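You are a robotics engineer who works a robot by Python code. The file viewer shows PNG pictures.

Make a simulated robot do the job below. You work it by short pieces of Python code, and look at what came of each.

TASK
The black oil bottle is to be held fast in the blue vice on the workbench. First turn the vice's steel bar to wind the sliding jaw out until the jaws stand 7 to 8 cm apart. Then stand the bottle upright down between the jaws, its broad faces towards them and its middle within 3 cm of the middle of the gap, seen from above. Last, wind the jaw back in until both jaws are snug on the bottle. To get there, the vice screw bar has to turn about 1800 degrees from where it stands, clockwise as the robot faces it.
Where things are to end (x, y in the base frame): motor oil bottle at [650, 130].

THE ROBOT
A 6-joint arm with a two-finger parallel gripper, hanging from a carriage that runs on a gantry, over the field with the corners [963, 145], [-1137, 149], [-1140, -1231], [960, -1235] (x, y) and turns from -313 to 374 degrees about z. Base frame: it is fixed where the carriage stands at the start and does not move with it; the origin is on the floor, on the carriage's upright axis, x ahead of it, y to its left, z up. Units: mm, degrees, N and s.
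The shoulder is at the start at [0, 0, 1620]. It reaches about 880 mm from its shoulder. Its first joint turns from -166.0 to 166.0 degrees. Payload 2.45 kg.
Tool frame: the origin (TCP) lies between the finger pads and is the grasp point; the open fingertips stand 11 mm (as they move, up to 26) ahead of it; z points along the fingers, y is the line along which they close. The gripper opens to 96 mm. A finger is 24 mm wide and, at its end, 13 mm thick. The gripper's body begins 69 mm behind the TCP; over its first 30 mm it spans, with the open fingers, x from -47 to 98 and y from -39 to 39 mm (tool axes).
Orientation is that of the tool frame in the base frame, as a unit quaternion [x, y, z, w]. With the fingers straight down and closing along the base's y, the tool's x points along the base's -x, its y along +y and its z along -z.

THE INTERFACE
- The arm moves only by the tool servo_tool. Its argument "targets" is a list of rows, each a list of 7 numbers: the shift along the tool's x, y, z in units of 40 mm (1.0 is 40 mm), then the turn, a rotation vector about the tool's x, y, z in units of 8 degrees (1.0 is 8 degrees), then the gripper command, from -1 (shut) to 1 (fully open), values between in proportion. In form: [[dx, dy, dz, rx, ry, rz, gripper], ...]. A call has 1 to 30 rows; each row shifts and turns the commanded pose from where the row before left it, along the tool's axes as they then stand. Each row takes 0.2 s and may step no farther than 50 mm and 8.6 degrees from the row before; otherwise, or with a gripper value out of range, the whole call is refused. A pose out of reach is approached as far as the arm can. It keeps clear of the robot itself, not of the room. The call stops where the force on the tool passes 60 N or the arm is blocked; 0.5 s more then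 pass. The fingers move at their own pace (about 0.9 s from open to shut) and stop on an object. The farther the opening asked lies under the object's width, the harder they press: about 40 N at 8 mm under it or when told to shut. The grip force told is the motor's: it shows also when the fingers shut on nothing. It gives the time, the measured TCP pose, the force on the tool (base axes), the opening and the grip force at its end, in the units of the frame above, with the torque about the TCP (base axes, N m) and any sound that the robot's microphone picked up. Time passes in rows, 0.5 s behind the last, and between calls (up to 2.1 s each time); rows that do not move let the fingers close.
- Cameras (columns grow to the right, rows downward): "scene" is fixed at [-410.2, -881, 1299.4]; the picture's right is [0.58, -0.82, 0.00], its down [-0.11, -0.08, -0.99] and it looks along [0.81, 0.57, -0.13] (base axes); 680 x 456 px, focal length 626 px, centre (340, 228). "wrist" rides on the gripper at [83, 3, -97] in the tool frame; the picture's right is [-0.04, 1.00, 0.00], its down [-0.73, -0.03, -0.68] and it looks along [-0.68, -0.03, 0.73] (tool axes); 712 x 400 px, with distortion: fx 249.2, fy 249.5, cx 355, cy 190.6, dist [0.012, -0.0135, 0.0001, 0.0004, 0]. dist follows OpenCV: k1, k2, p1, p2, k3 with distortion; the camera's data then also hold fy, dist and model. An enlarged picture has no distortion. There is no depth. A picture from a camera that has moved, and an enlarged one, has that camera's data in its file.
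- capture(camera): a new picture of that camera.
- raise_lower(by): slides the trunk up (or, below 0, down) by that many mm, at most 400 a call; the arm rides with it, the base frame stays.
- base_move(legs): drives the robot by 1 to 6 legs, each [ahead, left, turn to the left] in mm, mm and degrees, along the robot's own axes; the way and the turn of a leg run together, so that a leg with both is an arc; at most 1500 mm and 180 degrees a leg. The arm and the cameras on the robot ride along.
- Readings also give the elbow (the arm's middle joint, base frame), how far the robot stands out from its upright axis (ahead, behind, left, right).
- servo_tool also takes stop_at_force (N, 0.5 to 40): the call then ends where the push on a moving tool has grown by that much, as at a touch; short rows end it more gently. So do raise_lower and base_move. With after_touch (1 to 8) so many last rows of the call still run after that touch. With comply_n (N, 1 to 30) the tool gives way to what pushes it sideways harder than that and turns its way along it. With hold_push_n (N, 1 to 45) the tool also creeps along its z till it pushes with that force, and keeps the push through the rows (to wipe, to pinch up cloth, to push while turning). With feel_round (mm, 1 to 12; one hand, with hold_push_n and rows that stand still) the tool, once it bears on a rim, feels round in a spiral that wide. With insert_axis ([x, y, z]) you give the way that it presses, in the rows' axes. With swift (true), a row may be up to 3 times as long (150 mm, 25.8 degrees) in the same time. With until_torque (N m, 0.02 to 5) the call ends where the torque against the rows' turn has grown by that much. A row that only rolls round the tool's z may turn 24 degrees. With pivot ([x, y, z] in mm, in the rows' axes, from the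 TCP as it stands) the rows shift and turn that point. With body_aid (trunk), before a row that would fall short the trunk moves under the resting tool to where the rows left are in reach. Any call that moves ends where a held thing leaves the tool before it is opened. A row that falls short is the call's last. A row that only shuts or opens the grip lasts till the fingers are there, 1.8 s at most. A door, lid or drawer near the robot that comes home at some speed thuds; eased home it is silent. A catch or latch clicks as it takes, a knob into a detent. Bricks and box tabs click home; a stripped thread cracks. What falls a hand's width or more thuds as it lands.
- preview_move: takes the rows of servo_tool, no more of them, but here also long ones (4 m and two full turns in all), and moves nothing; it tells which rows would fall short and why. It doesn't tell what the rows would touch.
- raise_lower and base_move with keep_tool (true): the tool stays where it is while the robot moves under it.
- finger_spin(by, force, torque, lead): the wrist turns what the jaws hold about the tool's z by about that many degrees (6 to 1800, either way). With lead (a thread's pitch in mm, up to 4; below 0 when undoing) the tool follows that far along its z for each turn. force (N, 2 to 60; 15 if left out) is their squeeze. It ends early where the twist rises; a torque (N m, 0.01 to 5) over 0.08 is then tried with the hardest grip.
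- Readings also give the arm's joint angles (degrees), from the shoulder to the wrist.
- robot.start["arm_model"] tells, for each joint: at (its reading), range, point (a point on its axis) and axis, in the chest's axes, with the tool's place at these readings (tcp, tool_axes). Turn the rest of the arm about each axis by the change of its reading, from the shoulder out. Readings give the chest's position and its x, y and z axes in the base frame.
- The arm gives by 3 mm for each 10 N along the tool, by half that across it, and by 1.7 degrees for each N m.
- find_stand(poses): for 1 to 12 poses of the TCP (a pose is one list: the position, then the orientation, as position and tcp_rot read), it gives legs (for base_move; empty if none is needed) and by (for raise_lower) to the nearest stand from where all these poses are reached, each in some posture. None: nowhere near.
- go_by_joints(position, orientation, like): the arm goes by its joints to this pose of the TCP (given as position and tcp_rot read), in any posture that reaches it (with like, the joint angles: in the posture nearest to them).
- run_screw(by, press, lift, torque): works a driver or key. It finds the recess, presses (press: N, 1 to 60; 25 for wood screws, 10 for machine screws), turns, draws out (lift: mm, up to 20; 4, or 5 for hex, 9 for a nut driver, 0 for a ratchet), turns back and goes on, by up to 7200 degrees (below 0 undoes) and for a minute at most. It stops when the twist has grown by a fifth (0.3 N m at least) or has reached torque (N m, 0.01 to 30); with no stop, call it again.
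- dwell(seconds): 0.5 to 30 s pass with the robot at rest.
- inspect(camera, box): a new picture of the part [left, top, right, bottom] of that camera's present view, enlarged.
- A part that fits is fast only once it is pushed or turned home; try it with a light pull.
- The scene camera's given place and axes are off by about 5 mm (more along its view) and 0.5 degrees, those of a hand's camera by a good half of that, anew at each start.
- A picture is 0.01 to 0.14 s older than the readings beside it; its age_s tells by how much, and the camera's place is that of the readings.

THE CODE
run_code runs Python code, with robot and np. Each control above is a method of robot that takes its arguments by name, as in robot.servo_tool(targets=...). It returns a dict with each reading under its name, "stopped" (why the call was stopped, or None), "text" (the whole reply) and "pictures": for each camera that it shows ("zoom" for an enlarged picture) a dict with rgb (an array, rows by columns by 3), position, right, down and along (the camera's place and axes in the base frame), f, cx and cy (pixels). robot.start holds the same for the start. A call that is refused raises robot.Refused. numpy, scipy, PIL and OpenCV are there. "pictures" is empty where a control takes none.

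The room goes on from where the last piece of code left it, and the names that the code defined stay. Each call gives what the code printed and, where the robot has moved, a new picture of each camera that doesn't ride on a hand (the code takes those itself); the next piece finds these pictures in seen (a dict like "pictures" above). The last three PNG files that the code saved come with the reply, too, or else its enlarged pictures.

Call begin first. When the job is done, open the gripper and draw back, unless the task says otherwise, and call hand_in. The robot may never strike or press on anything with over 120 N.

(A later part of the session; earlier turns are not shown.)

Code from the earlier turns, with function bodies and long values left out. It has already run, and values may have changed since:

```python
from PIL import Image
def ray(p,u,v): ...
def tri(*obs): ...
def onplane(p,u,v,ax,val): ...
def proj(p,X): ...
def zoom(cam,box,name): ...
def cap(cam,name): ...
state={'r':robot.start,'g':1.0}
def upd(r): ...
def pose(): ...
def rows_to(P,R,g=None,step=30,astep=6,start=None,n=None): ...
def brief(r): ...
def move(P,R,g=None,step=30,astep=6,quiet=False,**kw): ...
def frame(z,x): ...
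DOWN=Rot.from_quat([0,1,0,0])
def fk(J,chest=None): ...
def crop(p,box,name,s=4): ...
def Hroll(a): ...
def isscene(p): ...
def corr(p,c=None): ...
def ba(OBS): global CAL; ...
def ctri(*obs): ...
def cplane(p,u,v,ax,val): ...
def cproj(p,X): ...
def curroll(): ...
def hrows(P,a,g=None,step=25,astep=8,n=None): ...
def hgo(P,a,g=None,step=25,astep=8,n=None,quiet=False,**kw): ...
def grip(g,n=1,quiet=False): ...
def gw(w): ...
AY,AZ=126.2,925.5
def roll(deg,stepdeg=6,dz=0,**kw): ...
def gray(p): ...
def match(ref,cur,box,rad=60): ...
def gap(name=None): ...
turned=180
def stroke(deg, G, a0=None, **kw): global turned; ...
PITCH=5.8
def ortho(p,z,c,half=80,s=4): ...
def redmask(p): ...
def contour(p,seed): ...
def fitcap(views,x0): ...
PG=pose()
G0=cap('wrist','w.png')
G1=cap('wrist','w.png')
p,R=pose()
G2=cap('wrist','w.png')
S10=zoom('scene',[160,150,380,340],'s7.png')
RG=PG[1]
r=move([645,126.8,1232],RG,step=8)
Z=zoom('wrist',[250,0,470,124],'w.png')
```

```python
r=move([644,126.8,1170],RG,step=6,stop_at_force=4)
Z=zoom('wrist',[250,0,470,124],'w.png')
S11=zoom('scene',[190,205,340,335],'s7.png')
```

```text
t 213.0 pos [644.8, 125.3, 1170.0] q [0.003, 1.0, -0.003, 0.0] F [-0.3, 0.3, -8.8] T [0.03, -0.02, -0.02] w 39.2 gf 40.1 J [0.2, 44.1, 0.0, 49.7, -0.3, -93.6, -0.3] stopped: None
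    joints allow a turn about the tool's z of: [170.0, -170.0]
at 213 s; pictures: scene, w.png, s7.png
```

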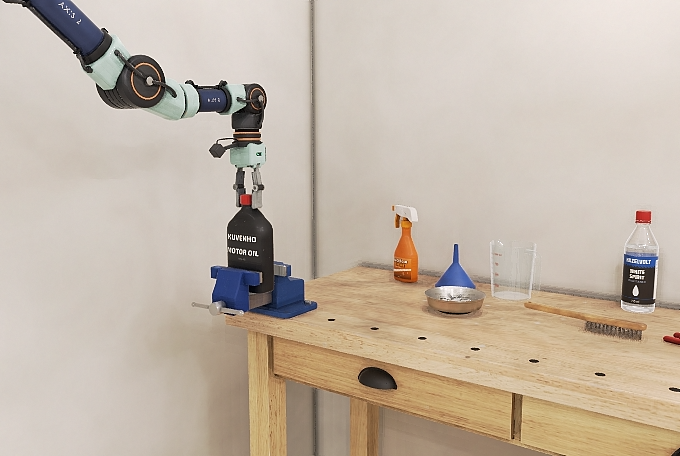

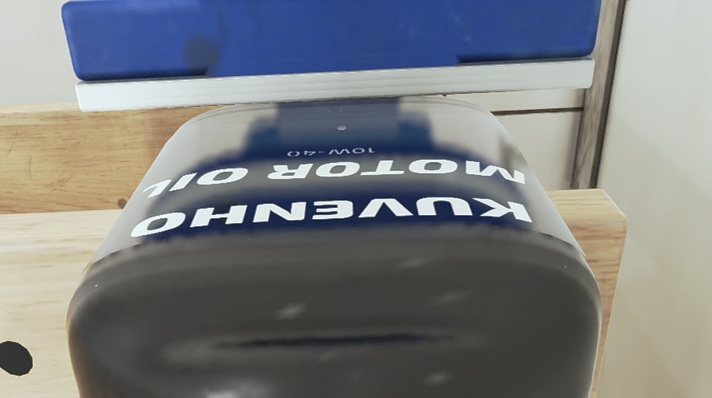

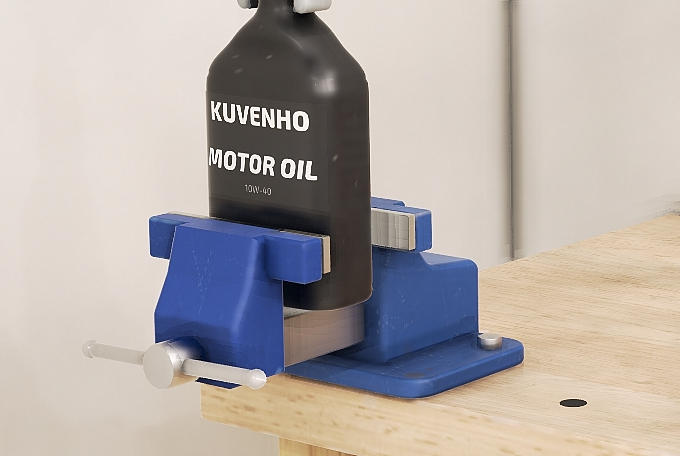

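```python
def shift(d,n=1,**kw):
    p,R=pose();v=R.inv().apply(np.array(d,float))/40/n
    return upd(robot.servo_tool(targets=[[*map(float,v),0,0,0,state['g']]]*n,**kw))
r=shift([-4.5,1.3,0],4,stop_at_force=2);brief(r)
r=shift([0,0,-16],16,stop_at_force=5);brief(r)
r=upd(robot.dwell(seconds=1));brief(r)
Z=zoom('wrist',[250,0,470,124],'w.png')
S11=zoom('scene',[190,205,340,335],'s7.png')
```

```text
t 214.8 pos [640.7, 126.8, 1169.8] q [0.003, 1.0, -0.003, 0.0] F [0.0, 0.1, -7.3] T [0.02, 0.0, 0.01] w 39.2 gf 39.6 J [0.0, 43.0, 0.0, 51.7, -0.3, -94.5, -0.2] stopped: None
    joints allow a turn about the tool's z of: [170.0, -170.0]
t 217.3 pos [640.1, 126.0, 1163.9] q [0.003, 1.0, -0.003, 0.0] F [-0.5, 0.2, -8.2] T [0.02, 0.01, 0.05] w 39.2 gf 39.9 J [0.1, 43.1, 0.0, 50.5, -0.3, -93.5, -0.2] stopped: stopped in row 10: the force on the tool changed by as much as was asked; the commanded pose now lies on the row's line, as far along as the tool got
    joints allow a turn about the tool's z of: [170.0, -170.0]
    stopped in row 10: the force on the tool changed by as much as was asked; the commanded pose now lies on the row's line, as far along as the tool got
t 218.3 pos [640.3, 126.0, 1164.1] q [0.003, 1.0, -0.003, 0.0] F [0.2, 0.4, -8.4] T [-0.02, 0.01, -0.01] w 39.2 gf 39.9 J [0.1, 43.1, 0.0, 50.5, -0.3, -93.4, -0.2] stopped: None
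    mean force: [-0.03, 0.05, -8.16]
at 218 s; pictures: scene, w.png, s7.png
```

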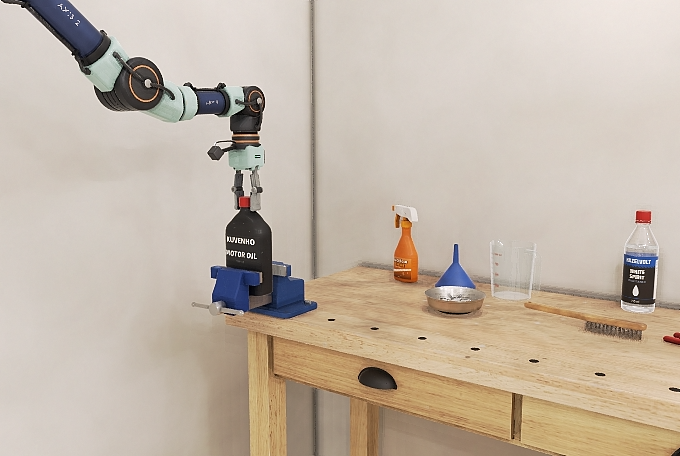

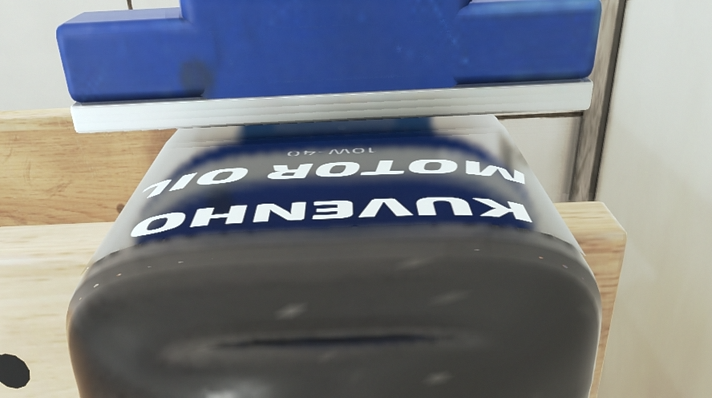

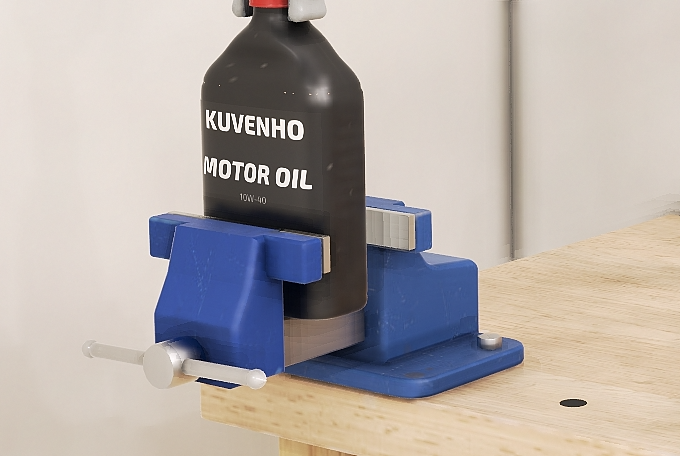

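```python
for i in range(9):
    shift([0,0,-1],1);r=upd(robot.dwell(seconds=0.6))
    print(r['position'],r['mean force'] if 'mean force' in r else r['ft_force'],r['wrist_torque'])
    F=r.get('mean force',r['ft_force'])
    if F[2]>-1.0: break
Z=zoom('wrist',[250,0,470,124],'w.png')
S11=zoom('scene',[190,205,340,335],'s7.png')
```

```text
[640.5, 126.5, 1163.9] [0.05, -0.1, -6.59] [0.0, -0.02, 0.02]
[640.8, 126.6, 1164.2] [-0.38, 0.35, -3.08] [0.04, 0.0, 0.03]
[641.0, 126.7, 1164.2] [-1.07, -0.08, 0.29] [0.06, 0.07, 0.01]
at 221 s; pictures: scene, w.png, s7.png
```

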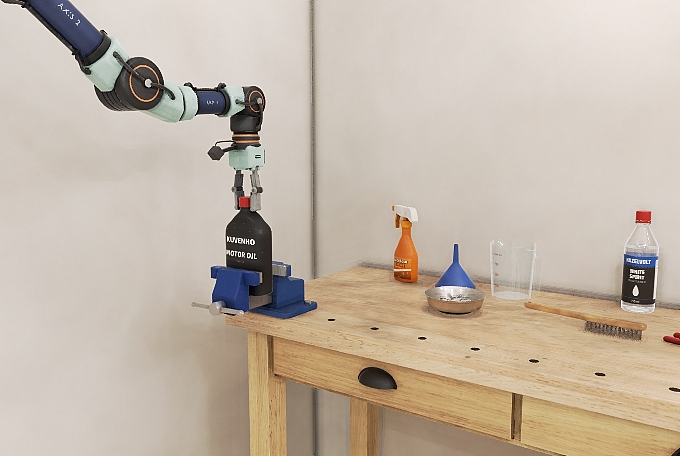

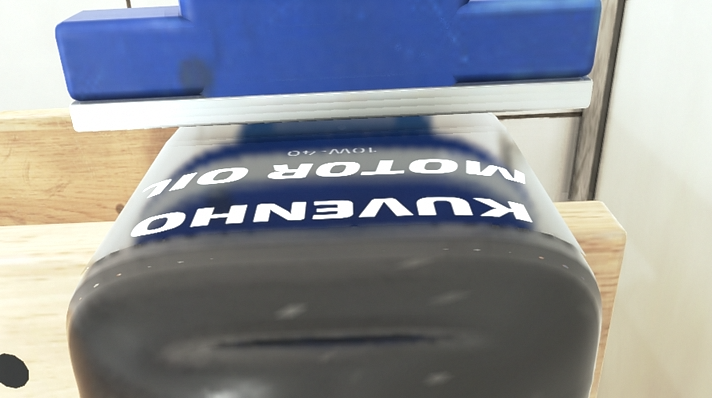

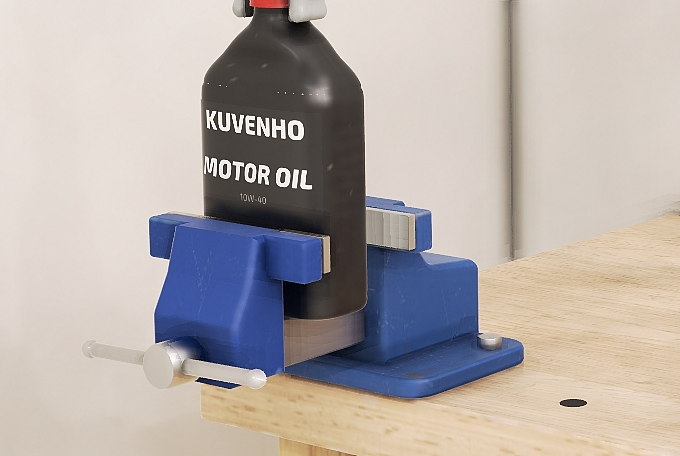

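```python
grip(gw(36),1,True);grip(gw(44),1,True);r=grip(gw(44),3)
S12=zoom('scene',[190,185,340,335],'s6.png')
r=grip(gw(70),1)
r=shift([0,0,60],6,stop_at_force=5);brief(r)
r=upd(robot.dwell(seconds=1))
Wi=cap('wrist','w.png')
B5=zoom('wrist',[240,0,470,170],'b4.png')
S13=zoom('scene',[190,185,340,335],'s7.png')
u=cproj(B5,[641,126.5,1166]).astype(int)
print(fitcap([(B5,u),(S13,cproj(S13,[641,126.5,1155]).astype(int))],[641,126,1166,19,22]))
```

```text
t 224.2 pos [640.1, 125.0, 1162.1] q [0.002, 1.0, -0.003, 0.0] F [0.6, 0.4, -0.3] T [0.01, 0.02, 0.0] w 44.3 gf 0.0 J [0.1, 43.0, 0.0, 50.6, -0.2, -93.5, -0.3] stopped: None
    mean force: [-0.17, 0.16, -0.03]
    joints allow a turn about the tool's z of: [170.0, -170.0]
t 225.0 pos [640.0, 124.9, 1162.0] q [0.003, 1.0, 0.001, 0.004] F [0.0, -0.4, -0.1] T [0.05, 0.0, 0.01] w 70.4 gf 0.0 J [0.2, 42.6, 0.0, 51.4, 0.1, -93.5, -0.4] stopped: None
    mean force: [-0.48, 0.03, 0.15]
    joints allow a turn about the tool's z of: [170.0, -170.0]
t 227.8 pos [640.8, 127.4, 1220.8] q [0.003, 1.0, 0.001, 0.004] F [-0.1, 0.0, -0.4] T [-0.03, 0.0, 0.01] w 70.4 gf 0.1 J [0.1, 43.2, 0.0, 60.9, 0.1, -103.6, -0.2] stopped: None
    joints allow a turn about the tool's z of: [170.0, -170.0]
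(array([ 639.7 ,  126.4 , 1165.99,   19.31,   20.43]), np.float64(0.7646990617291587))
at 229 s; pictures: scene, w.png, b4.png, s7.png
```

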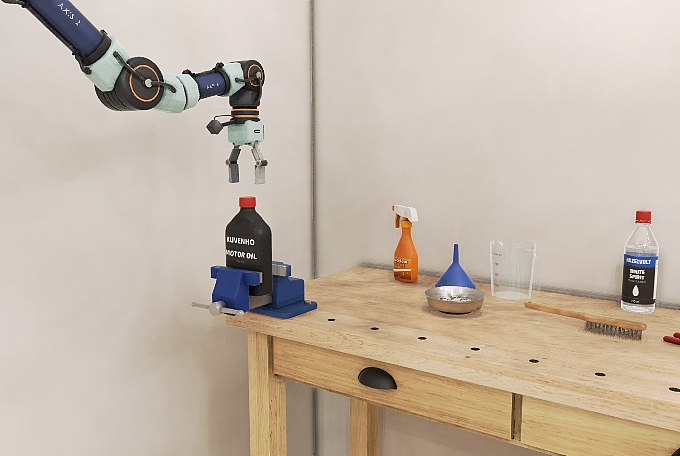

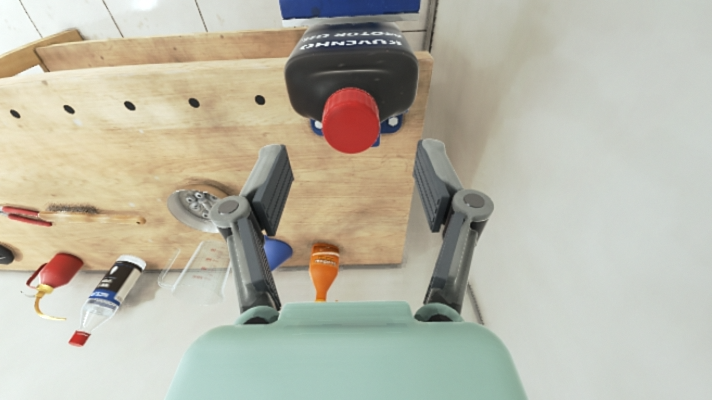

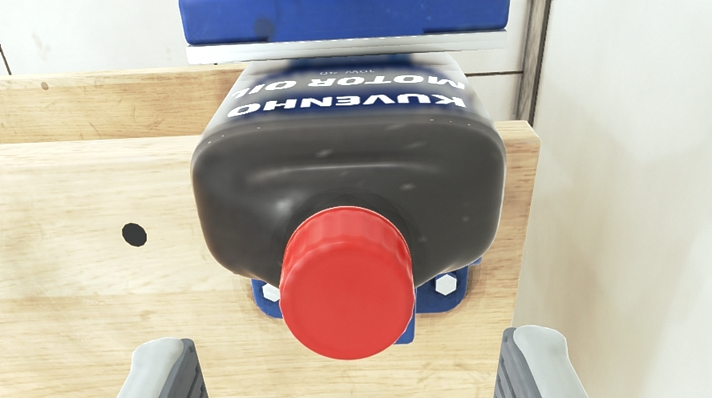

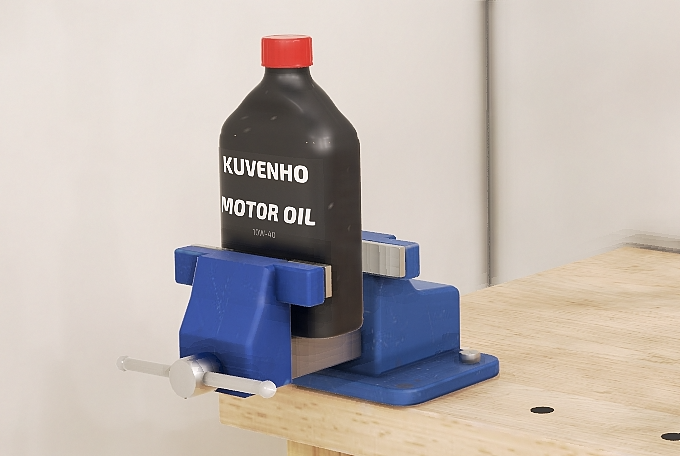

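```python
c=state['r']['chest position']
r=upd(robot.base_move(legs=[[-c[0],126-c[1],0]]));brief(r);print(r['chest position'])
print(robot.preview_move(targets=rows_to([450,126,1205],Hroll(0)))['text'])
r=move([450,126,1205],Hroll(0))
r=upd(robot.raise_lower(by=1450-r['chest position'][2]));brief(r);print(r['chest position'])
r=hgo([450,AY,AZ+20],0)
r=hgo([470,AY,AZ],90,g=gw(50))
print(gap('s3.png'))
cap('wrist','w.png');
```

```text
t 230.0 pos [574.8, 121.9, 1219.9] q [0.003, 1.0, 0.001, 0.004] F [0.1, -0.8, 0.2] T [0.02, 0.0, 0.01] w 70.4 gf 0.0 J [0.1, 43.2, 0.0, 60.9, 0.1, -103.6, -0.2] stopped: None
[0.2, 125.6, 1636.0]
every row is in reach
t 233.6 pos [450.7, 124.9, 1205.1] q [-0.001, 0.705, 0.0, 0.709] F [-0.3, -0.2, 0.1] T [-0.01, -0.01, 0.02] w 70.4 gf 0.0 J [0.1, -16.7, 0.0, 97.8, -3.7, 9.1, 3.6] stopped: None
    joints allow a turn about the tool's z of: [170.0, -180.0]
t 236.3 pos [449.0, 125.2, 1019.1] q [-0.001, 0.707, 0.0, 0.708] F [-0.5, -0.9, 0.0] T [0.01, 0.01, 0.01] w 70.4 gf 0.0 J [0.1, -16.6, 0.0, 97.6, -4.2, 9.2, 4.1] stopped: None
[0.3, 126.4, 1451.8]
t 237.4 pos [450.4, 126.6, 944.7] q [-0.001, 0.706, 0.001, 0.708] F [0.4, 0.3, -0.2] T [0.03, -0.04, 0.0] w 70.4 gf 0.1 J [-0.3, -11.5, 0.0, 78.2, -0.6, 23.6, 0.5] stopped: None
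    joints allow a turn about the tool's z of: [170.0, -170.0]
t 240.2 pos [469.8, 125.7, 926.6] q [0.503, 0.499, 0.5, 0.499] F [-0.9, -0.4, 0.2] T [-0.02, -0.04, 0.06] w 50.4 gf 0.0 J [-0.3, -7.0, 0.0, 70.2, 0.1, 26.7, 90.2] stopped: None
    joints allow a turn about the tool's z of: [80.0, -260.0]
(np.float64(77.6), 0.87)
at 240 s; pictures: scene, s3.png, w.png
```

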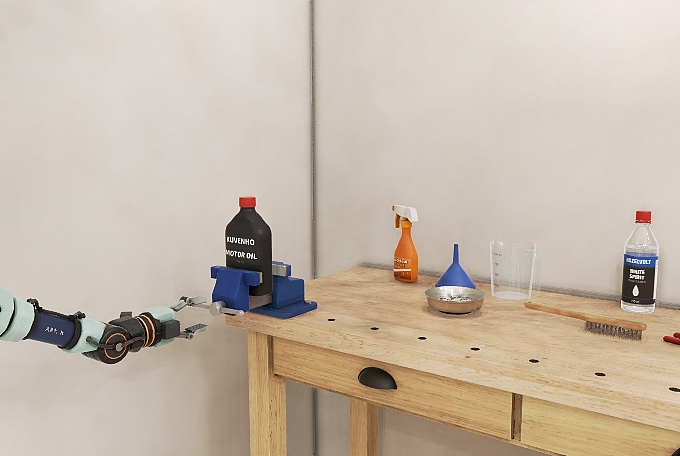

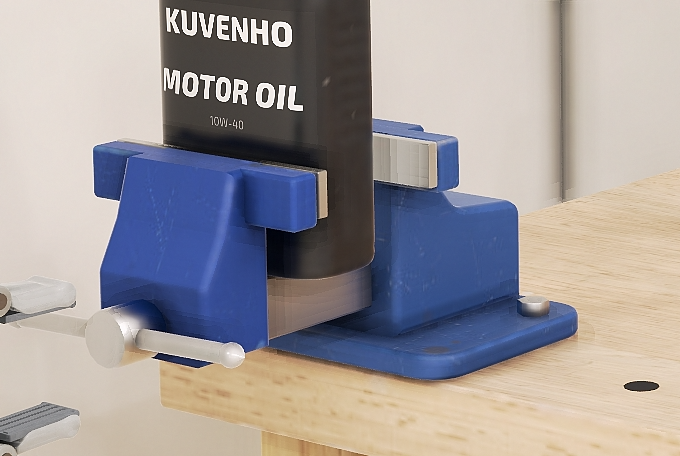

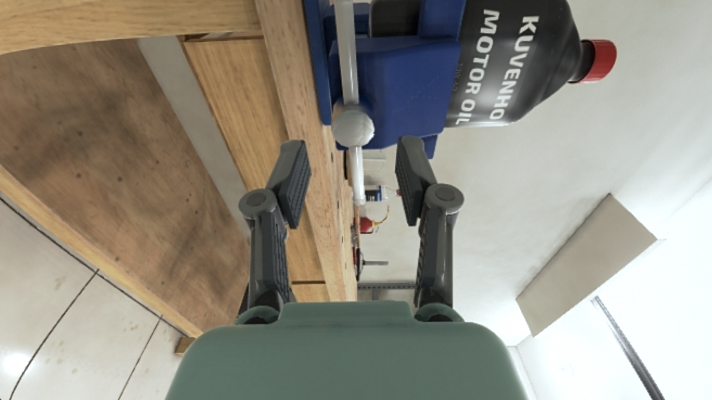

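```python
SB=zoom('scene',[190,185,340,335],'s7.png')
def bottle(name=None):
    p=robot.inspect(camera='scene',box=[190,185,340,335])['pictures']['zoom']
    if name: Image.fromarray(p['rgb']).save(name)
    out=[]
    for box,uv,y in (((252,25,322,80),(287,50),126),((222,195,320,240),(268,212),128),((318,305,358,334),(340,320),70)):
        d,q=match(SB,p,box,40);out.append((round(cplane(p,uv[0]+d[0],uv[1]+d[1],1,y)[0]-cplane(SB,*uv,1,y)[0],2),round(float(q),2)))
    return [(float(a),b) for a,b in out]
for i in range(4):
    G=gap()[0]
    ok=stroke(-180,G,until_torque=0.4);print(turned,gap('s3.png'),bottle('s7.png'))
    if not ok: break
cap('wrist','w.png');
```

```text
t 250.2 pos [526.9, 126.1, 927.0] q [-0.5, 0.501, -0.5, 0.499] F [1.4, -1.3, 0.5] T [-0.06, 0.0, -0.06] w 29.0 gf 39.9 J [-0.5, 2.7, 0.0, 59.7, 0.3, 27.5, -90.3] stopped: None
    joints allow a turn about the tool's z of: [260.0, -80.0]
1621.3178863417463 (np.float64(74.74), 0.87) [(3.02, 0.98), (3.05, 0.9), (3.15, 0.9)]
t 262.5 pos [531.1, 124.4, 926.8] q [0.501, -0.499, 0.503, -0.498] F [3.2, -6.4, 1.6] T [0.1, 0.08, -0.28] w 29.4 gf 39.6 J [-0.4, 3.2, 0.0, 58.9, 0.5, 27.9, -90.9] stopped: None
    joints allow a turn about the tool's z of: [260.0, -80.0]
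1440.9170179554037 (np.float64(71.67), 0.89) [(5.89, 0.98), (6.0, 0.85), (6.58, 0.85)]
t 276.2 pos [533.4, 124.3, 925.8] q [0.5, -0.5, 0.505, -0.496] F [-0.5, 0.6, 3.0] T [0.14, -0.17, -0.01] w 29.1 gf 39.7 J [-0.6, 3.8, 0.0, 58.1, 1.4, 28.2, -91.7] stopped: None
    joints allow a turn about the tool's z of: [260.0, -80.0]
1260.4016171174032 (np.float64(68.76), 0.91) [(8.84, 1.0), (8.83, 0.92), (9.85, 0.77)]
t 289.3 pos [537.6, 126.2, 926.6] q [0.499, -0.502, 0.502, -0.498] F [0.3, -2.3, 0.6] T [0.07, 0.31, -0.09] w 29.4 gf 40.5 J [-0.7, 4.4, 0.0, 57.6, 1.2, 28.0, -91.2] stopped: None
    joints allow a turn about the tool's z of: [260.0, -80.0]
1080.3443499762307 (np.float64(65.86), 0.92) [(11.94, 0.99), (11.96, 0.96), (10.94, 0.79)]
at 289 s; pictures: scene, s3.png, s7.png, w.png
```

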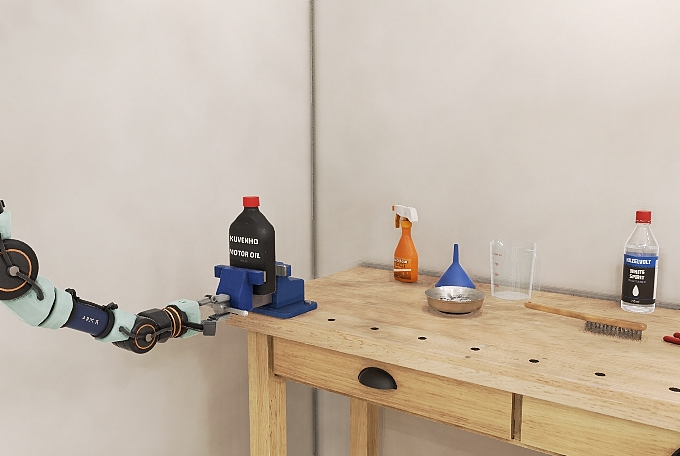

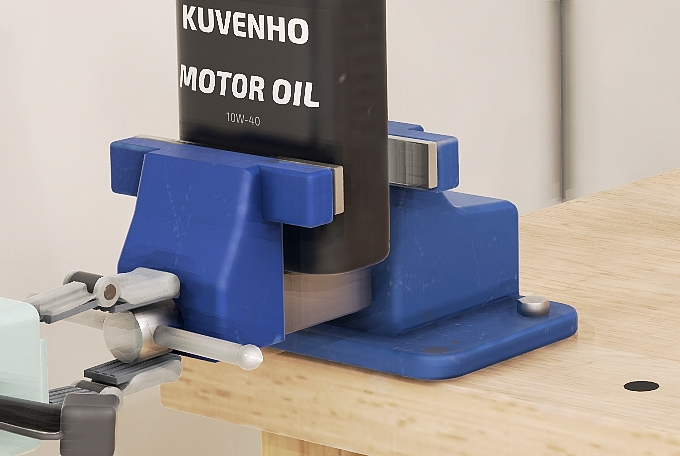

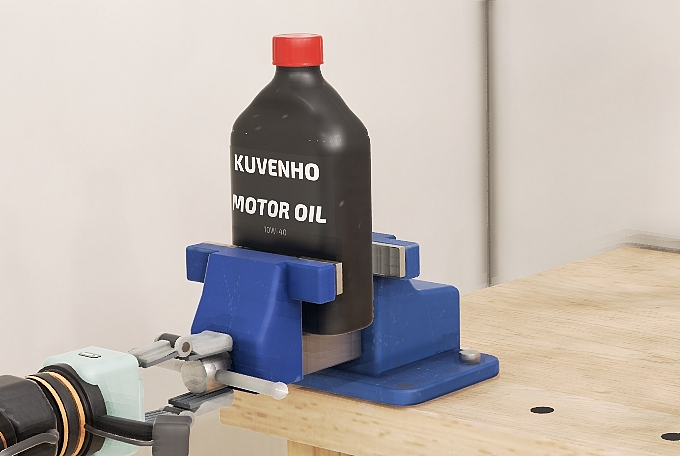

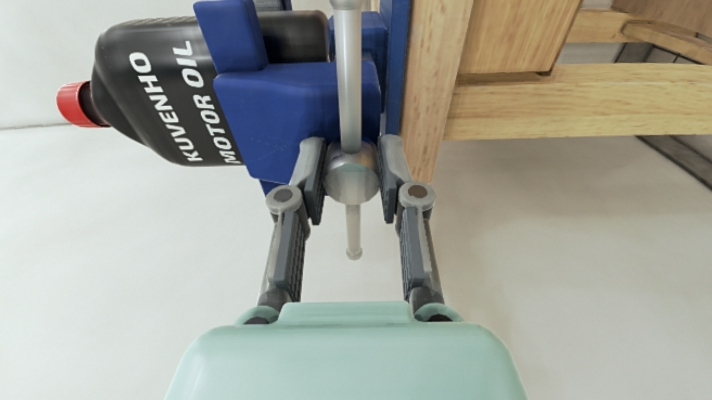

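```python
def regrip(G,a0):
    X=553-(G-48.4)
    grip(gw(50),1,True)
    hgo([X-34,AY,AZ+.5],curroll(),step=18,quiet=True)
    if abs(a0-curroll())>3: roll(a0-curroll(),16)
    hgo([X-30,AY,AZ+.5],a0,quiet=True)
    r=hgo([X,AY,AZ+.5],a0,step=10,stop_at_force=8,quiet=True)
    assert not r['stopped'],r['stopped']
    r=grip(-1,1,True);assert 26<r['gripper_width']<32
def creep(n,deg=-20,lim=0.3):
    global turned
    for i in range(n):
        a=curroll();r=roll(deg,4,dz=-deg/360*PITCH,until_torque=lim);turned+=curroll()-a
        print(round(turned),'roll',round(curroll(),1),'T',r['wrist_torque'],'F',r['ft_force'],'w',r['gripper_width'],gap()[0],bottle()[:2],r['stopped'])
        if r['stopped'] or r['wrist_torque'][0]>lim: return False
    return True
regrip(gap()[0],90)
ok=creep(9)
gap('s3.png');bottle('s7.png');cap('wrist','w.png');
```

```text
1060 roll 69.9 T [0.07, -0.38, 0.19] F [0.0, 0.7, 0.8] w 29.1 65.63 [(12.17, 0.99), (12.18, 0.88)] None
1041 roll 50.1 T [-0.03, 0.25, -0.34] F [1.6, -0.1, 0.5] w 29.1 65.18 [(12.55, 0.97), (12.76, 0.87)] None
1020 roll 29.9 T [0.02, -0.14, 0.22] F [0.5, 0.5, -0.2] w 29.1 64.96 [(12.98, 0.98), (12.99, 0.94)] None
1001 roll 10.1 T [0.1, 0.05, 0.41] F [-1.3, -0.6, 0.3] w 29.1 64.59 [(13.19, 0.98), (13.17, 0.91)] None
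981 roll -10.1 T [0.06, 0.15, 0.28] F [-0.1, -0.9, -0.5] w 29.1 64.32 [(13.49, 0.97), (13.72, 0.86)] None
961 roll -30.0 T [0.02, -0.09, -0.08] F [-2.2, -2.1, -0.2] w 29.1 63.99 [(13.97, 0.97), (14.03, 0.96)] None
941 roll -50.0 T [-0.01, -0.07, -0.11] F [-3.5, -2.3, 0.7] w 29.1 63.64 [(14.22, 0.98), (14.21, 0.95)] None
920 roll -70.1 T [-0.02, -0.37, -0.16] F [-1.3, -2.8, 0.1] w 29.1 63.37 [(14.48, 0.98), (14.62, 0.84)] None
900 roll -90.2 T [0.06, 0.26, -0.1] F [-2.7, -1.9, 1.5] w 29.1 62.92 [(14.95, 0.97), (15.08, 0.96)] None
at 308 s; pictures: scene, s3.png, s7.png, w.png
```

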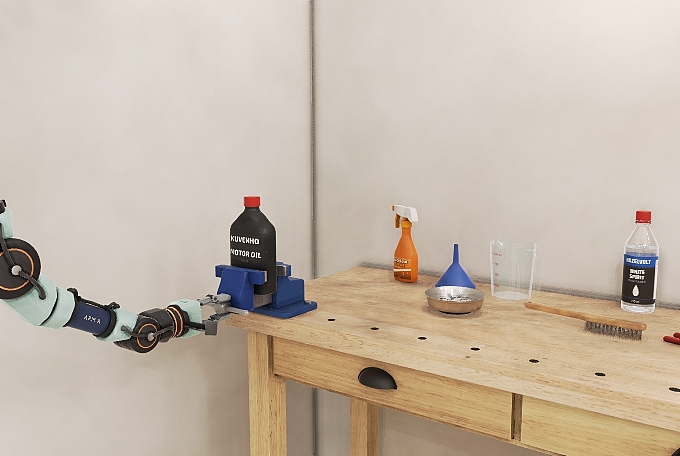

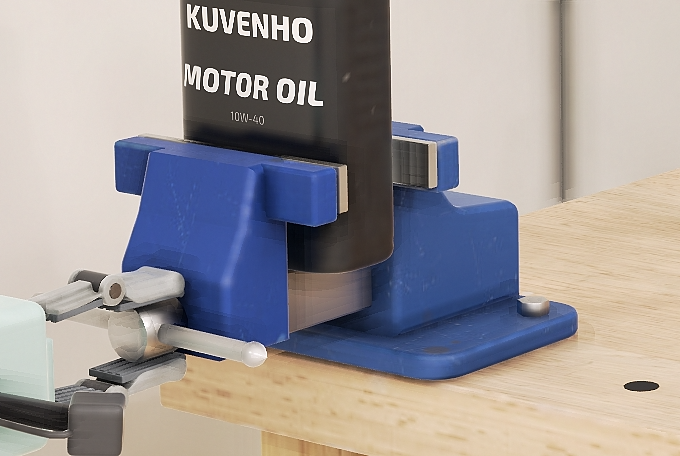

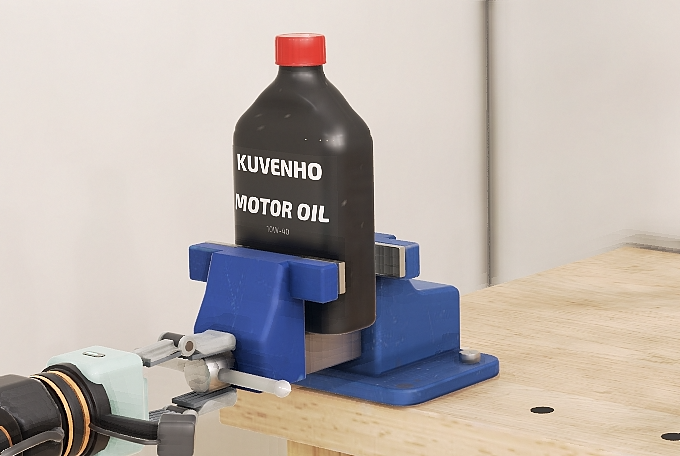

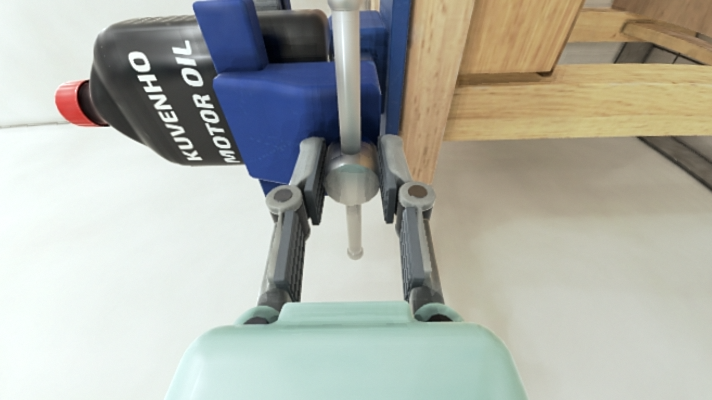

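```python
regrip(gap()[0],90)
ok=creep(12,-15)
gap('s3.png');bottle('s7.png');cap('wrist','w.png');
```

```text
886 roll 75.3 T [0.09, -0.13, 0.05] F [-1.7, -0.6, 4.4] w 29.3 62.79 [(15.19, 0.98), (15.22, 0.99)] None
870 roll 60.0 T [0.11, -0.14, 0.04] F [-2.1, 0.5, 4.5] w 29.3 62.5 [(15.37, 0.99), (15.37, 0.94)] None
855 roll 44.9 T [0.05, 0.06, -0.14] F [-0.4, -0.7, 3.6] w 29.3 62.22 [(15.56, 0.98), (15.71, 0.85)] None
840 roll 30.2 T [0.04, -0.19, 0.05] F [-2.4, 1.0, 7.3] w 29.3 62.04 [(15.87, 0.97), (16.11, 0.93)] None
825 roll 15.1 T [0.08, -0.07, -0.12] F [-3.2, 2.8, 6.7] w 29.3 61.76 [(16.18, 0.98), (16.26, 0.98)] None
810 roll 0.2 T [0.02, -0.13, -0.34] F [-2.4, 2.6, 6.5] w 29.3 61.5 [(16.26, 0.98), (16.32, 0.98)] None
795 roll -15.0 T [-0.04, -0.27, -0.31] F [-3.2, -0.8, 7.0] w 29.3 61.33 [(16.26, 0.98), (16.32, 0.98)] None
780 roll -30.0 T [0.1, -0.41, -0.2] F [-3.6, 2.4, 5.4] w 29.3 60.97 [(16.27, 0.98), (16.33, 0.98)] None
766 roll -44.7 T [0.04, -0.45, -0.14] F [-3.3, 3.2, 4.1] w 29.3 60.77 [(16.26, 0.98), (16.33, 0.98)] None
750 roll -59.9 T [0.06, 0.18, 0.25] F [-3.2, 2.5, 5.4] w 29.3 60.62 [(16.27, 0.98), (16.33, 0.98)] None
736 roll -74.8 T [0.03, 0.28, 0.13] F [-2.3, 3.4, 5.6] w 29.3 60.27 [(16.27, 0.98), (16.33, 0.98)] None
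720 roll -89.9 T [0.1, -0.08, 0.05] F [-3.1, 3.8, 5.4] w 29.3 60.02 [(16.27, 0.98), (16.33, 0.98)] None
at 330 s; pictures: scene, s3.png, s7.png, w.png
```

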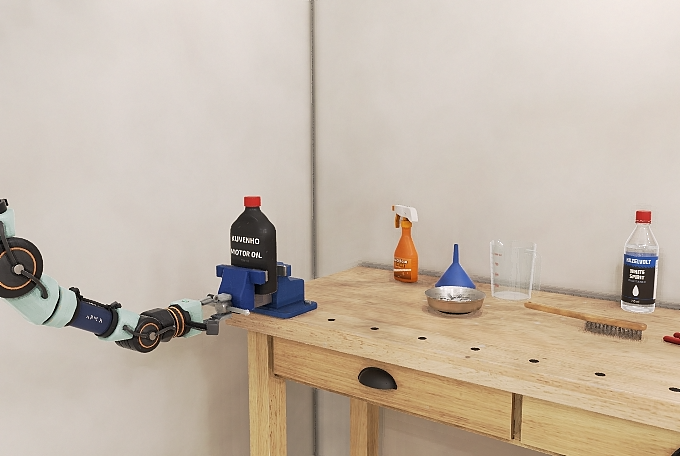

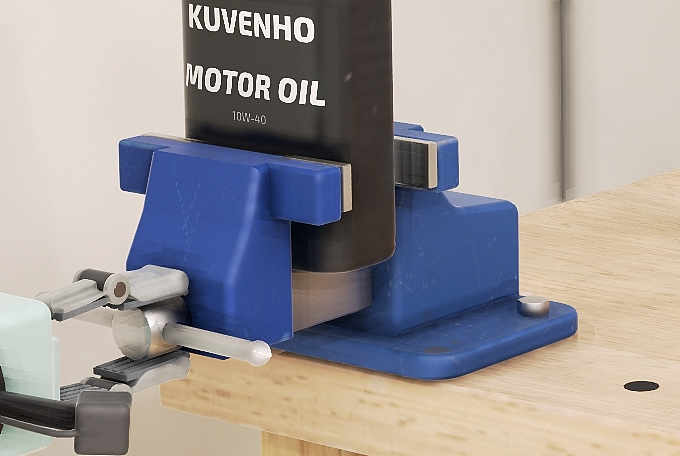

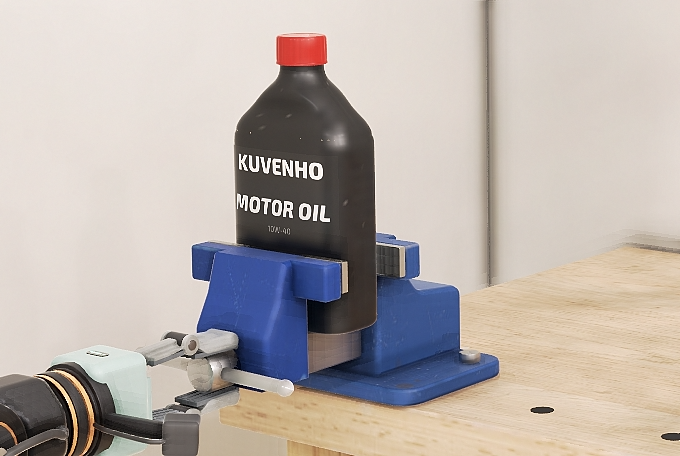

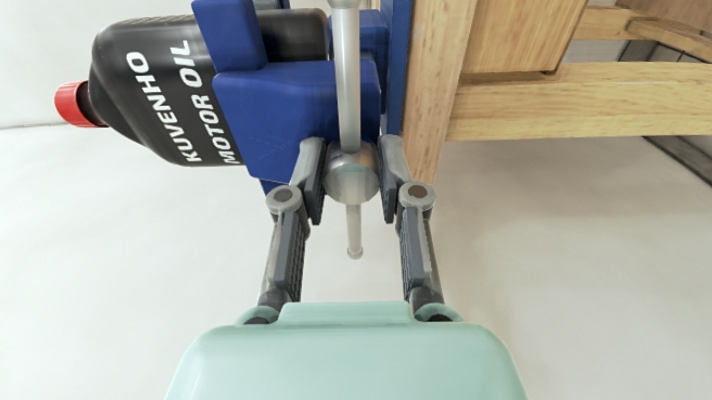

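```python
regrip(gap()[0],90)
ok=creep(18,-10,lim=0.3)
gap('s3.png');bottle('s7.png');cap('wrist','w.png');
```

```text
710 roll 79.9 T [0.02, 0.02, -0.07] F [-0.8, -0.3, 2.9] w 29.3 59.92 [(16.27, 0.98), (16.33, 0.98)] None
701 roll 70.2 T [0.14, 0.29, -0.21] F [-0.9, -0.7, 3.4] w 29.3 59.78 [(16.27, 0.98), (16.33, 0.98)] None
691 roll 60.2 T [0.09, -0.43, 0.26] F [-2.1, 0.2, 2.5] w 29.3 59.51 [(16.27, 0.98), (16.33, 0.98)] None
681 roll 50.2 T [0.07, 0.25, -0.19] F [-0.5, 1.3, 2.4] w 29.3 59.36 [(16.27, 0.98), (16.33, 0.98)] None
671 roll 40.1 T [0.07, -0.22, 0.22] F [-0.3, -0.1, 0.7] w 29.3 59.27 [(16.27, 0.98), (16.33, 0.98)] None
661 roll 30.2 T [0.05, -0.17, 0.28] F [-2.5, 1.3, 3.8] w 29.3 59.14 [(16.27, 0.98), (16.33, 0.97)] None
651 roll 20.4 T [0.06, 0.04, -0.24] F [-2.6, -1.3, 3.2] w 29.3 58.98 [(16.27, 0.98), (16.33, 0.97)] None
641 roll 10.1 T [0.06, -0.09, 0.09] F [-3.5, 0.0, 2.2] w 29.3 58.72 [(16.28, 0.98), (16.34, 0.97)] None
631 roll 0.3 T [0.09, 0.05, 0.19] F [-4.5, 0.4, 2.9] w 29.3 58.61 [(16.28, 0.98), (16.34, 0.97)] None
621 roll -9.7 T [-0.01, -0.08, -0.2] F [-3.4, 1.1, 2.0] w 29.3 58.51 [(16.28, 0.98), (16.34, 0.97)] None
611 roll -19.7 T [0.12, 0.07, 0.32] F [-3.8, -0.2, 4.3] w 29.3 58.35 [(16.28, 0.98), (16.34, 0.97)] None
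601 roll -29.8 T [0.02, -0.23, -0.31] F [-2.8, 0.3, 1.6] w 29.3 58.03 [(16.28, 0.98), (16.34, 0.97)] None
591 roll -39.8 T [0.07, -0.19, -0.23] F [-3.0, 1.7, 1.8] w 29.3 57.91 [(16.28, 0.98), (16.34, 0.97)] None
581 roll -49.4 T [0.26, -0.35, -0.21] F [-2.5, 0.5, 1.5] w 29.3 57.82 [(16.32, 0.99), (16.37, 0.96)] None
572 roll -58.8 T [0.62, 0.05, -0.02] F [-4.6, -0.8, 3.3] w 29.3 57.72 [(16.37, 0.99), (16.41, 0.95)] None
at 351 s; pictures: scene, s3.png, s7.png, w.png
```

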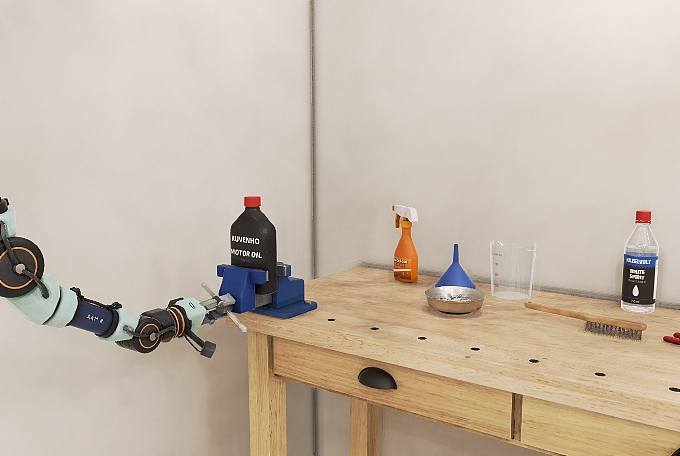

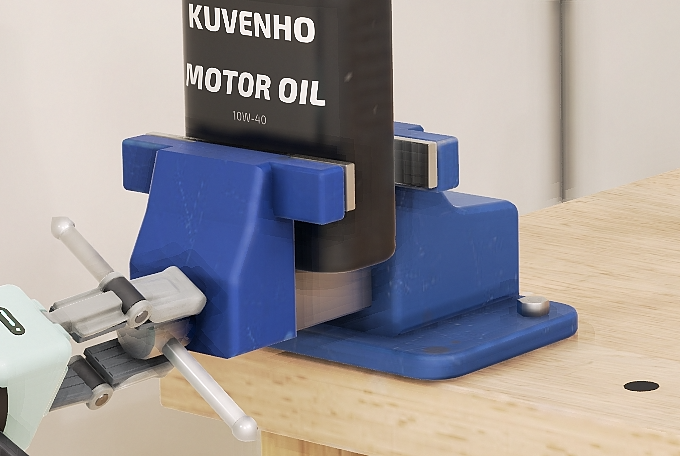

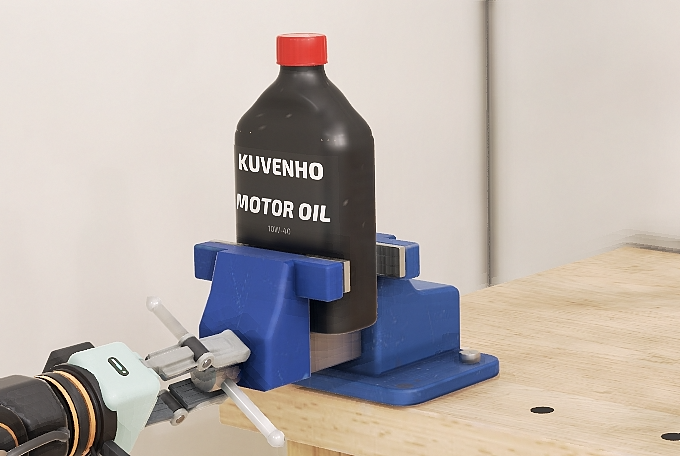

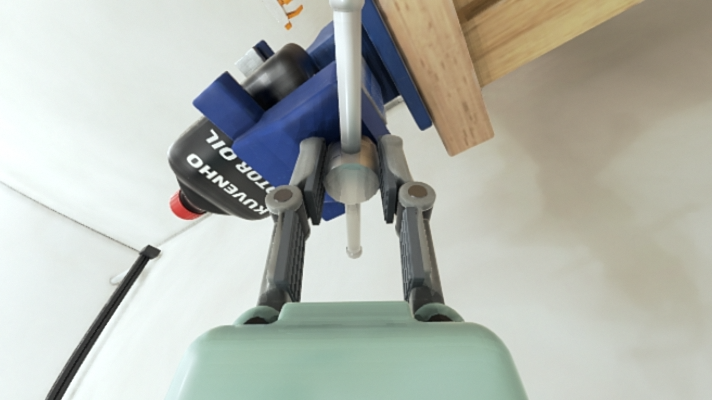

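```python
for i in range(3):
    r=upd(robot.dwell(seconds=1));print(r['wrist_torque'],r['ft_force'],curroll())
A0=zoom('scene',[190,270,290,345],'a0.png')
r=grip(gw(50),1);print(curroll())
r=upd(robot.dwell(seconds=2))
A1=zoom('scene',[190,270,290,345],'a1.png')
print(match(A0,A1,(60,60,120,115),30),match(A0,A1,(330,375,385,425),20))
print(gap(),bottle())
cap('wrist','w.png');
```

```text
[0.45, -0.28, -0.12] [-4.8, -0.8, 2.1] -59.03762814435297
[0.33, -0.31, -0.11] [-3.4, -0.6, 2.8] -59.25854912946476
[0.33, -0.29, -0.11] [-3.8, -1.3, 1.2] -59.328974753739054
t 355.0 pos [545.4, 126.3, 926.1] q [-0.354, 0.612, -0.353, 0.613] F [-0.2, 0.7, -0.1] T [-0.01, 0.0, -0.01] w 49.9 gf 0.3 J [-0.3, 6.3, 0.0, 55.0, -0.3, 28.8, -59.7] stopped: None
    mean force: [-0.94, -0.42, 0.42]
    joints allow a turn about the tool's z of: [230.0, -110.0]
-59.98217264668264
(array([ 0.02, -0.  ]), np.float32(0.9911885)) (array([0.02, 0.36]), np.float32(0.8993916))
(np.float64(57.71), 0.93) [(16.38, 0.99), (16.41, 0.95), (14.64, 0.77)]
at 357 s; pictures: scene, a0.png, a1.png, w.png
```

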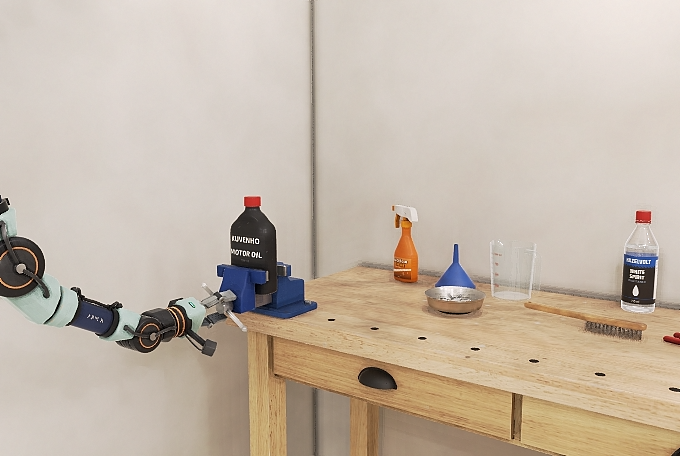

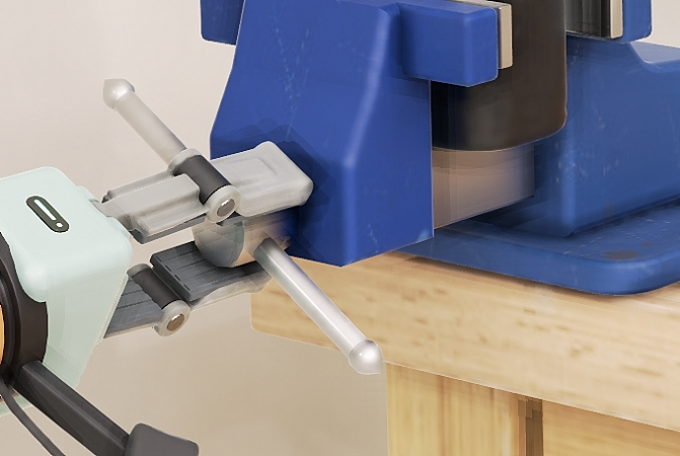

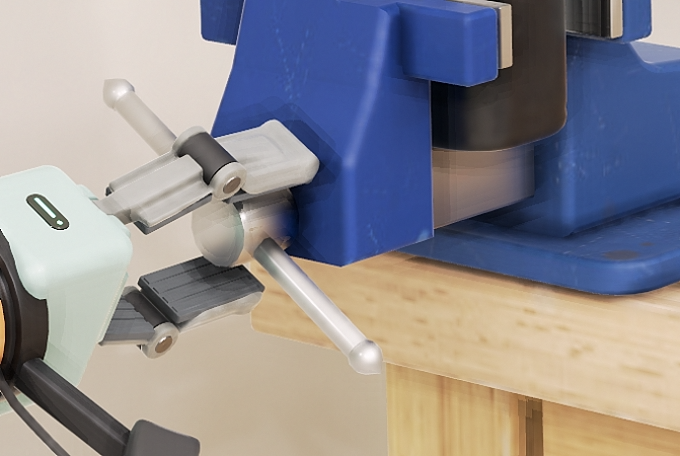

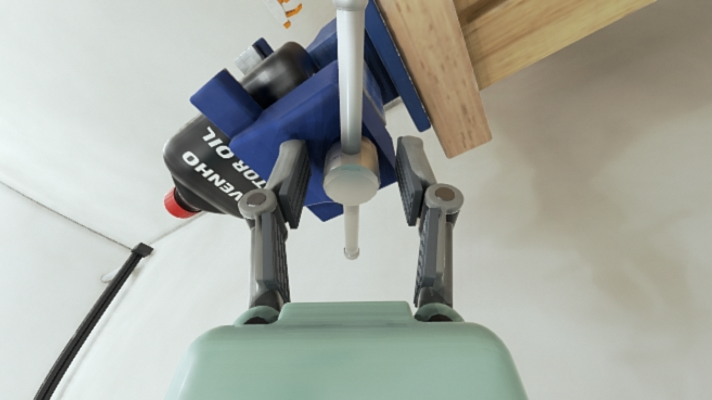

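```python
a=curroll()
hgo([470,AY,AZ],a,step=15,quiet=True)
hgo([450,AY,AZ+40],0,g=1.0,quiet=True)
r=upd(robot.raise_lower(by=185))
move([450,126,1225],Hroll(0),quiet=True)
r=move([555,126,1240],DOWN)
r=upd(robot.dwell(seconds=3))
Wz=cap('wrist','w.png')
B6=zoom('wrist',[240,60,480,240],'b4.png')
print(gap(),bottle('s7.png'))
S14=zoom('scene',[190,185,340,335],'s7.png')
u=cproj(B6,[656,126.5,1166]).astype(int)
print(fitcap([(B6,u),(S14,cproj(S14,[656,126.5,1155]).astype(int))],[656,126,1166,19,22]))
```

```text
t 367.9 pos [555.9, 126.2, 1242.0] q [0.001, 1.0, 0.001, -0.002] F [0.9, -1.4, 0.3] T [-0.01, 0.0, 0.0] w 95.9 gf 0.0 J [-0.3, 40.8, 0.0, 69.6, 0.1, -110.6, 0.1] stopped: None
    joints allow a turn about the tool's z of: [170.0, -170.0]
(np.float64(57.71), 0.93) [(16.38, 0.99), (16.41, 0.95), (14.57, 0.77)]
(array([ 656.1 ,  126.72, 1166.43,   19.11,   20.97]), np.float64(0.7406298620645577))
at 371 s; pictures: scene, w.png, b4.png, s7.png
```

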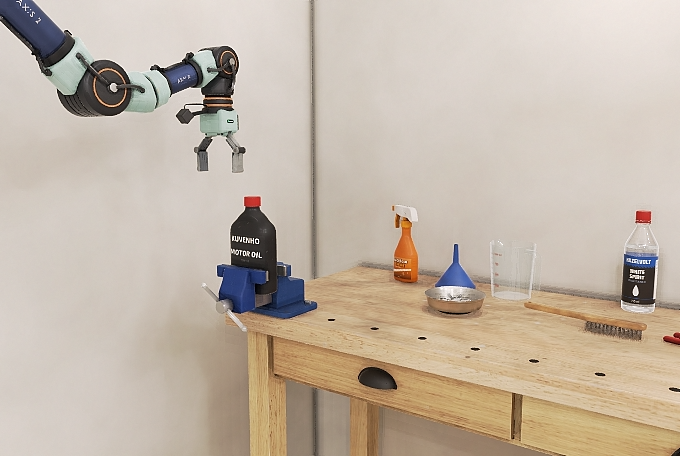

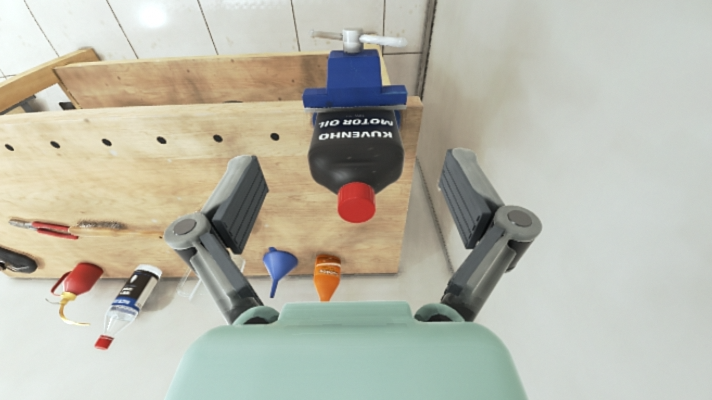

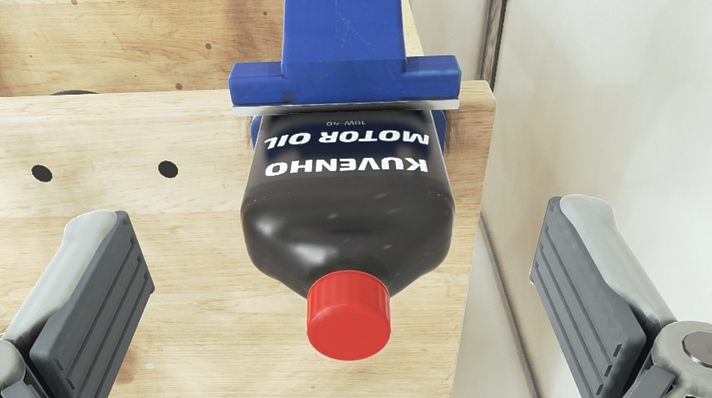

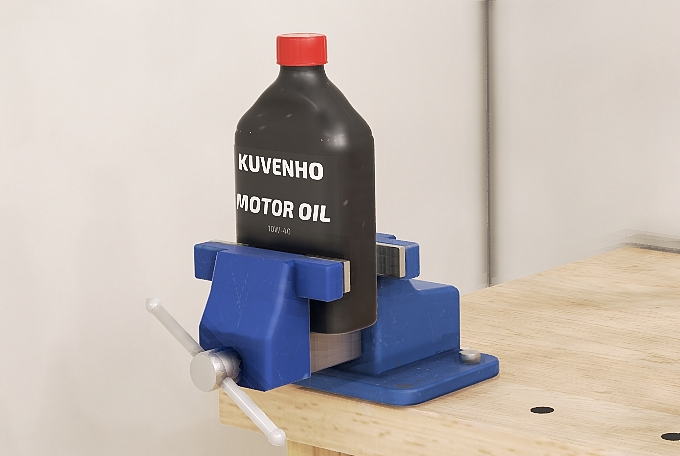

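```python
r=upd(robot.base_move(legs=[[-150,-60,0]]));brief(r)
print(gap(),bottle())
```

```text
t 372.4 pos [407.9, 67.1, 1239.3] q [-0.002, 1.0, 0.001, 0.001] F [0.2, 0.4, -0.1] T [0.02, -0.02, 0.0] w 95.9 gf 0.2 J [-0.4, 40.6, 0.0, 69.8, 0.1, -110.4, -0.1] stopped: None
(np.float64(57.71), 0.93) [(16.38, 0.99), (16.41, 0.95), (14.57, 0.77)]
at 372 s; pictures: scene, 454_zoom.png, 455_zoom.png
```

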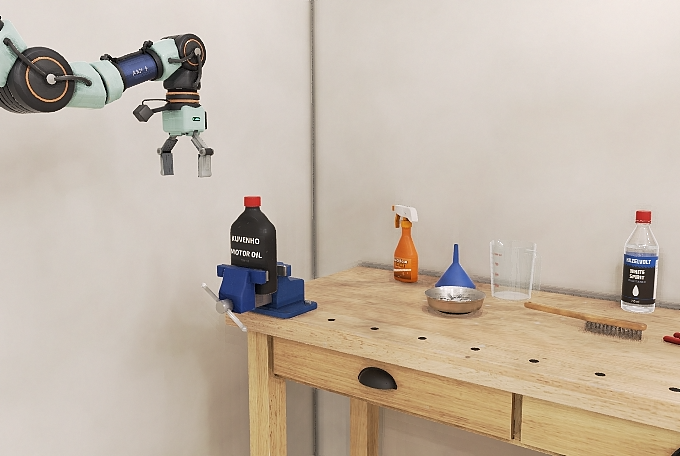

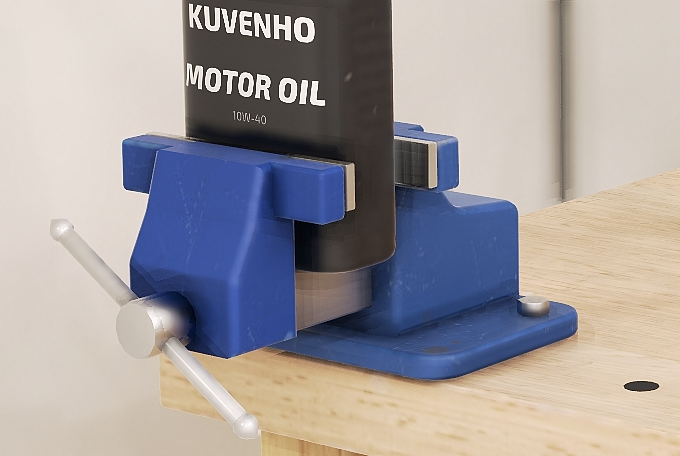

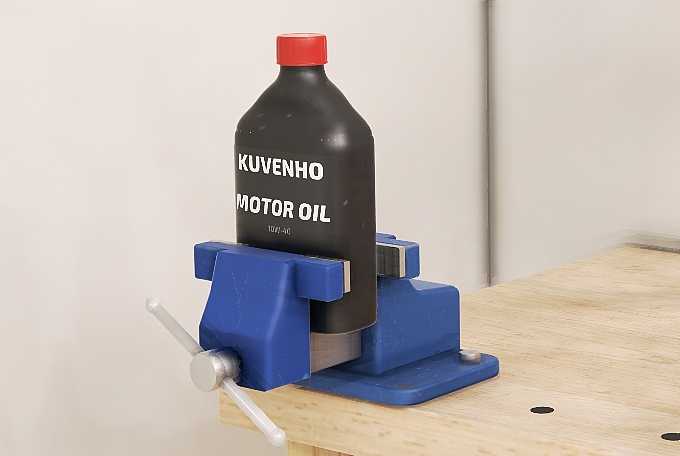

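Request:
hand_in()

```text
Handed in.
```

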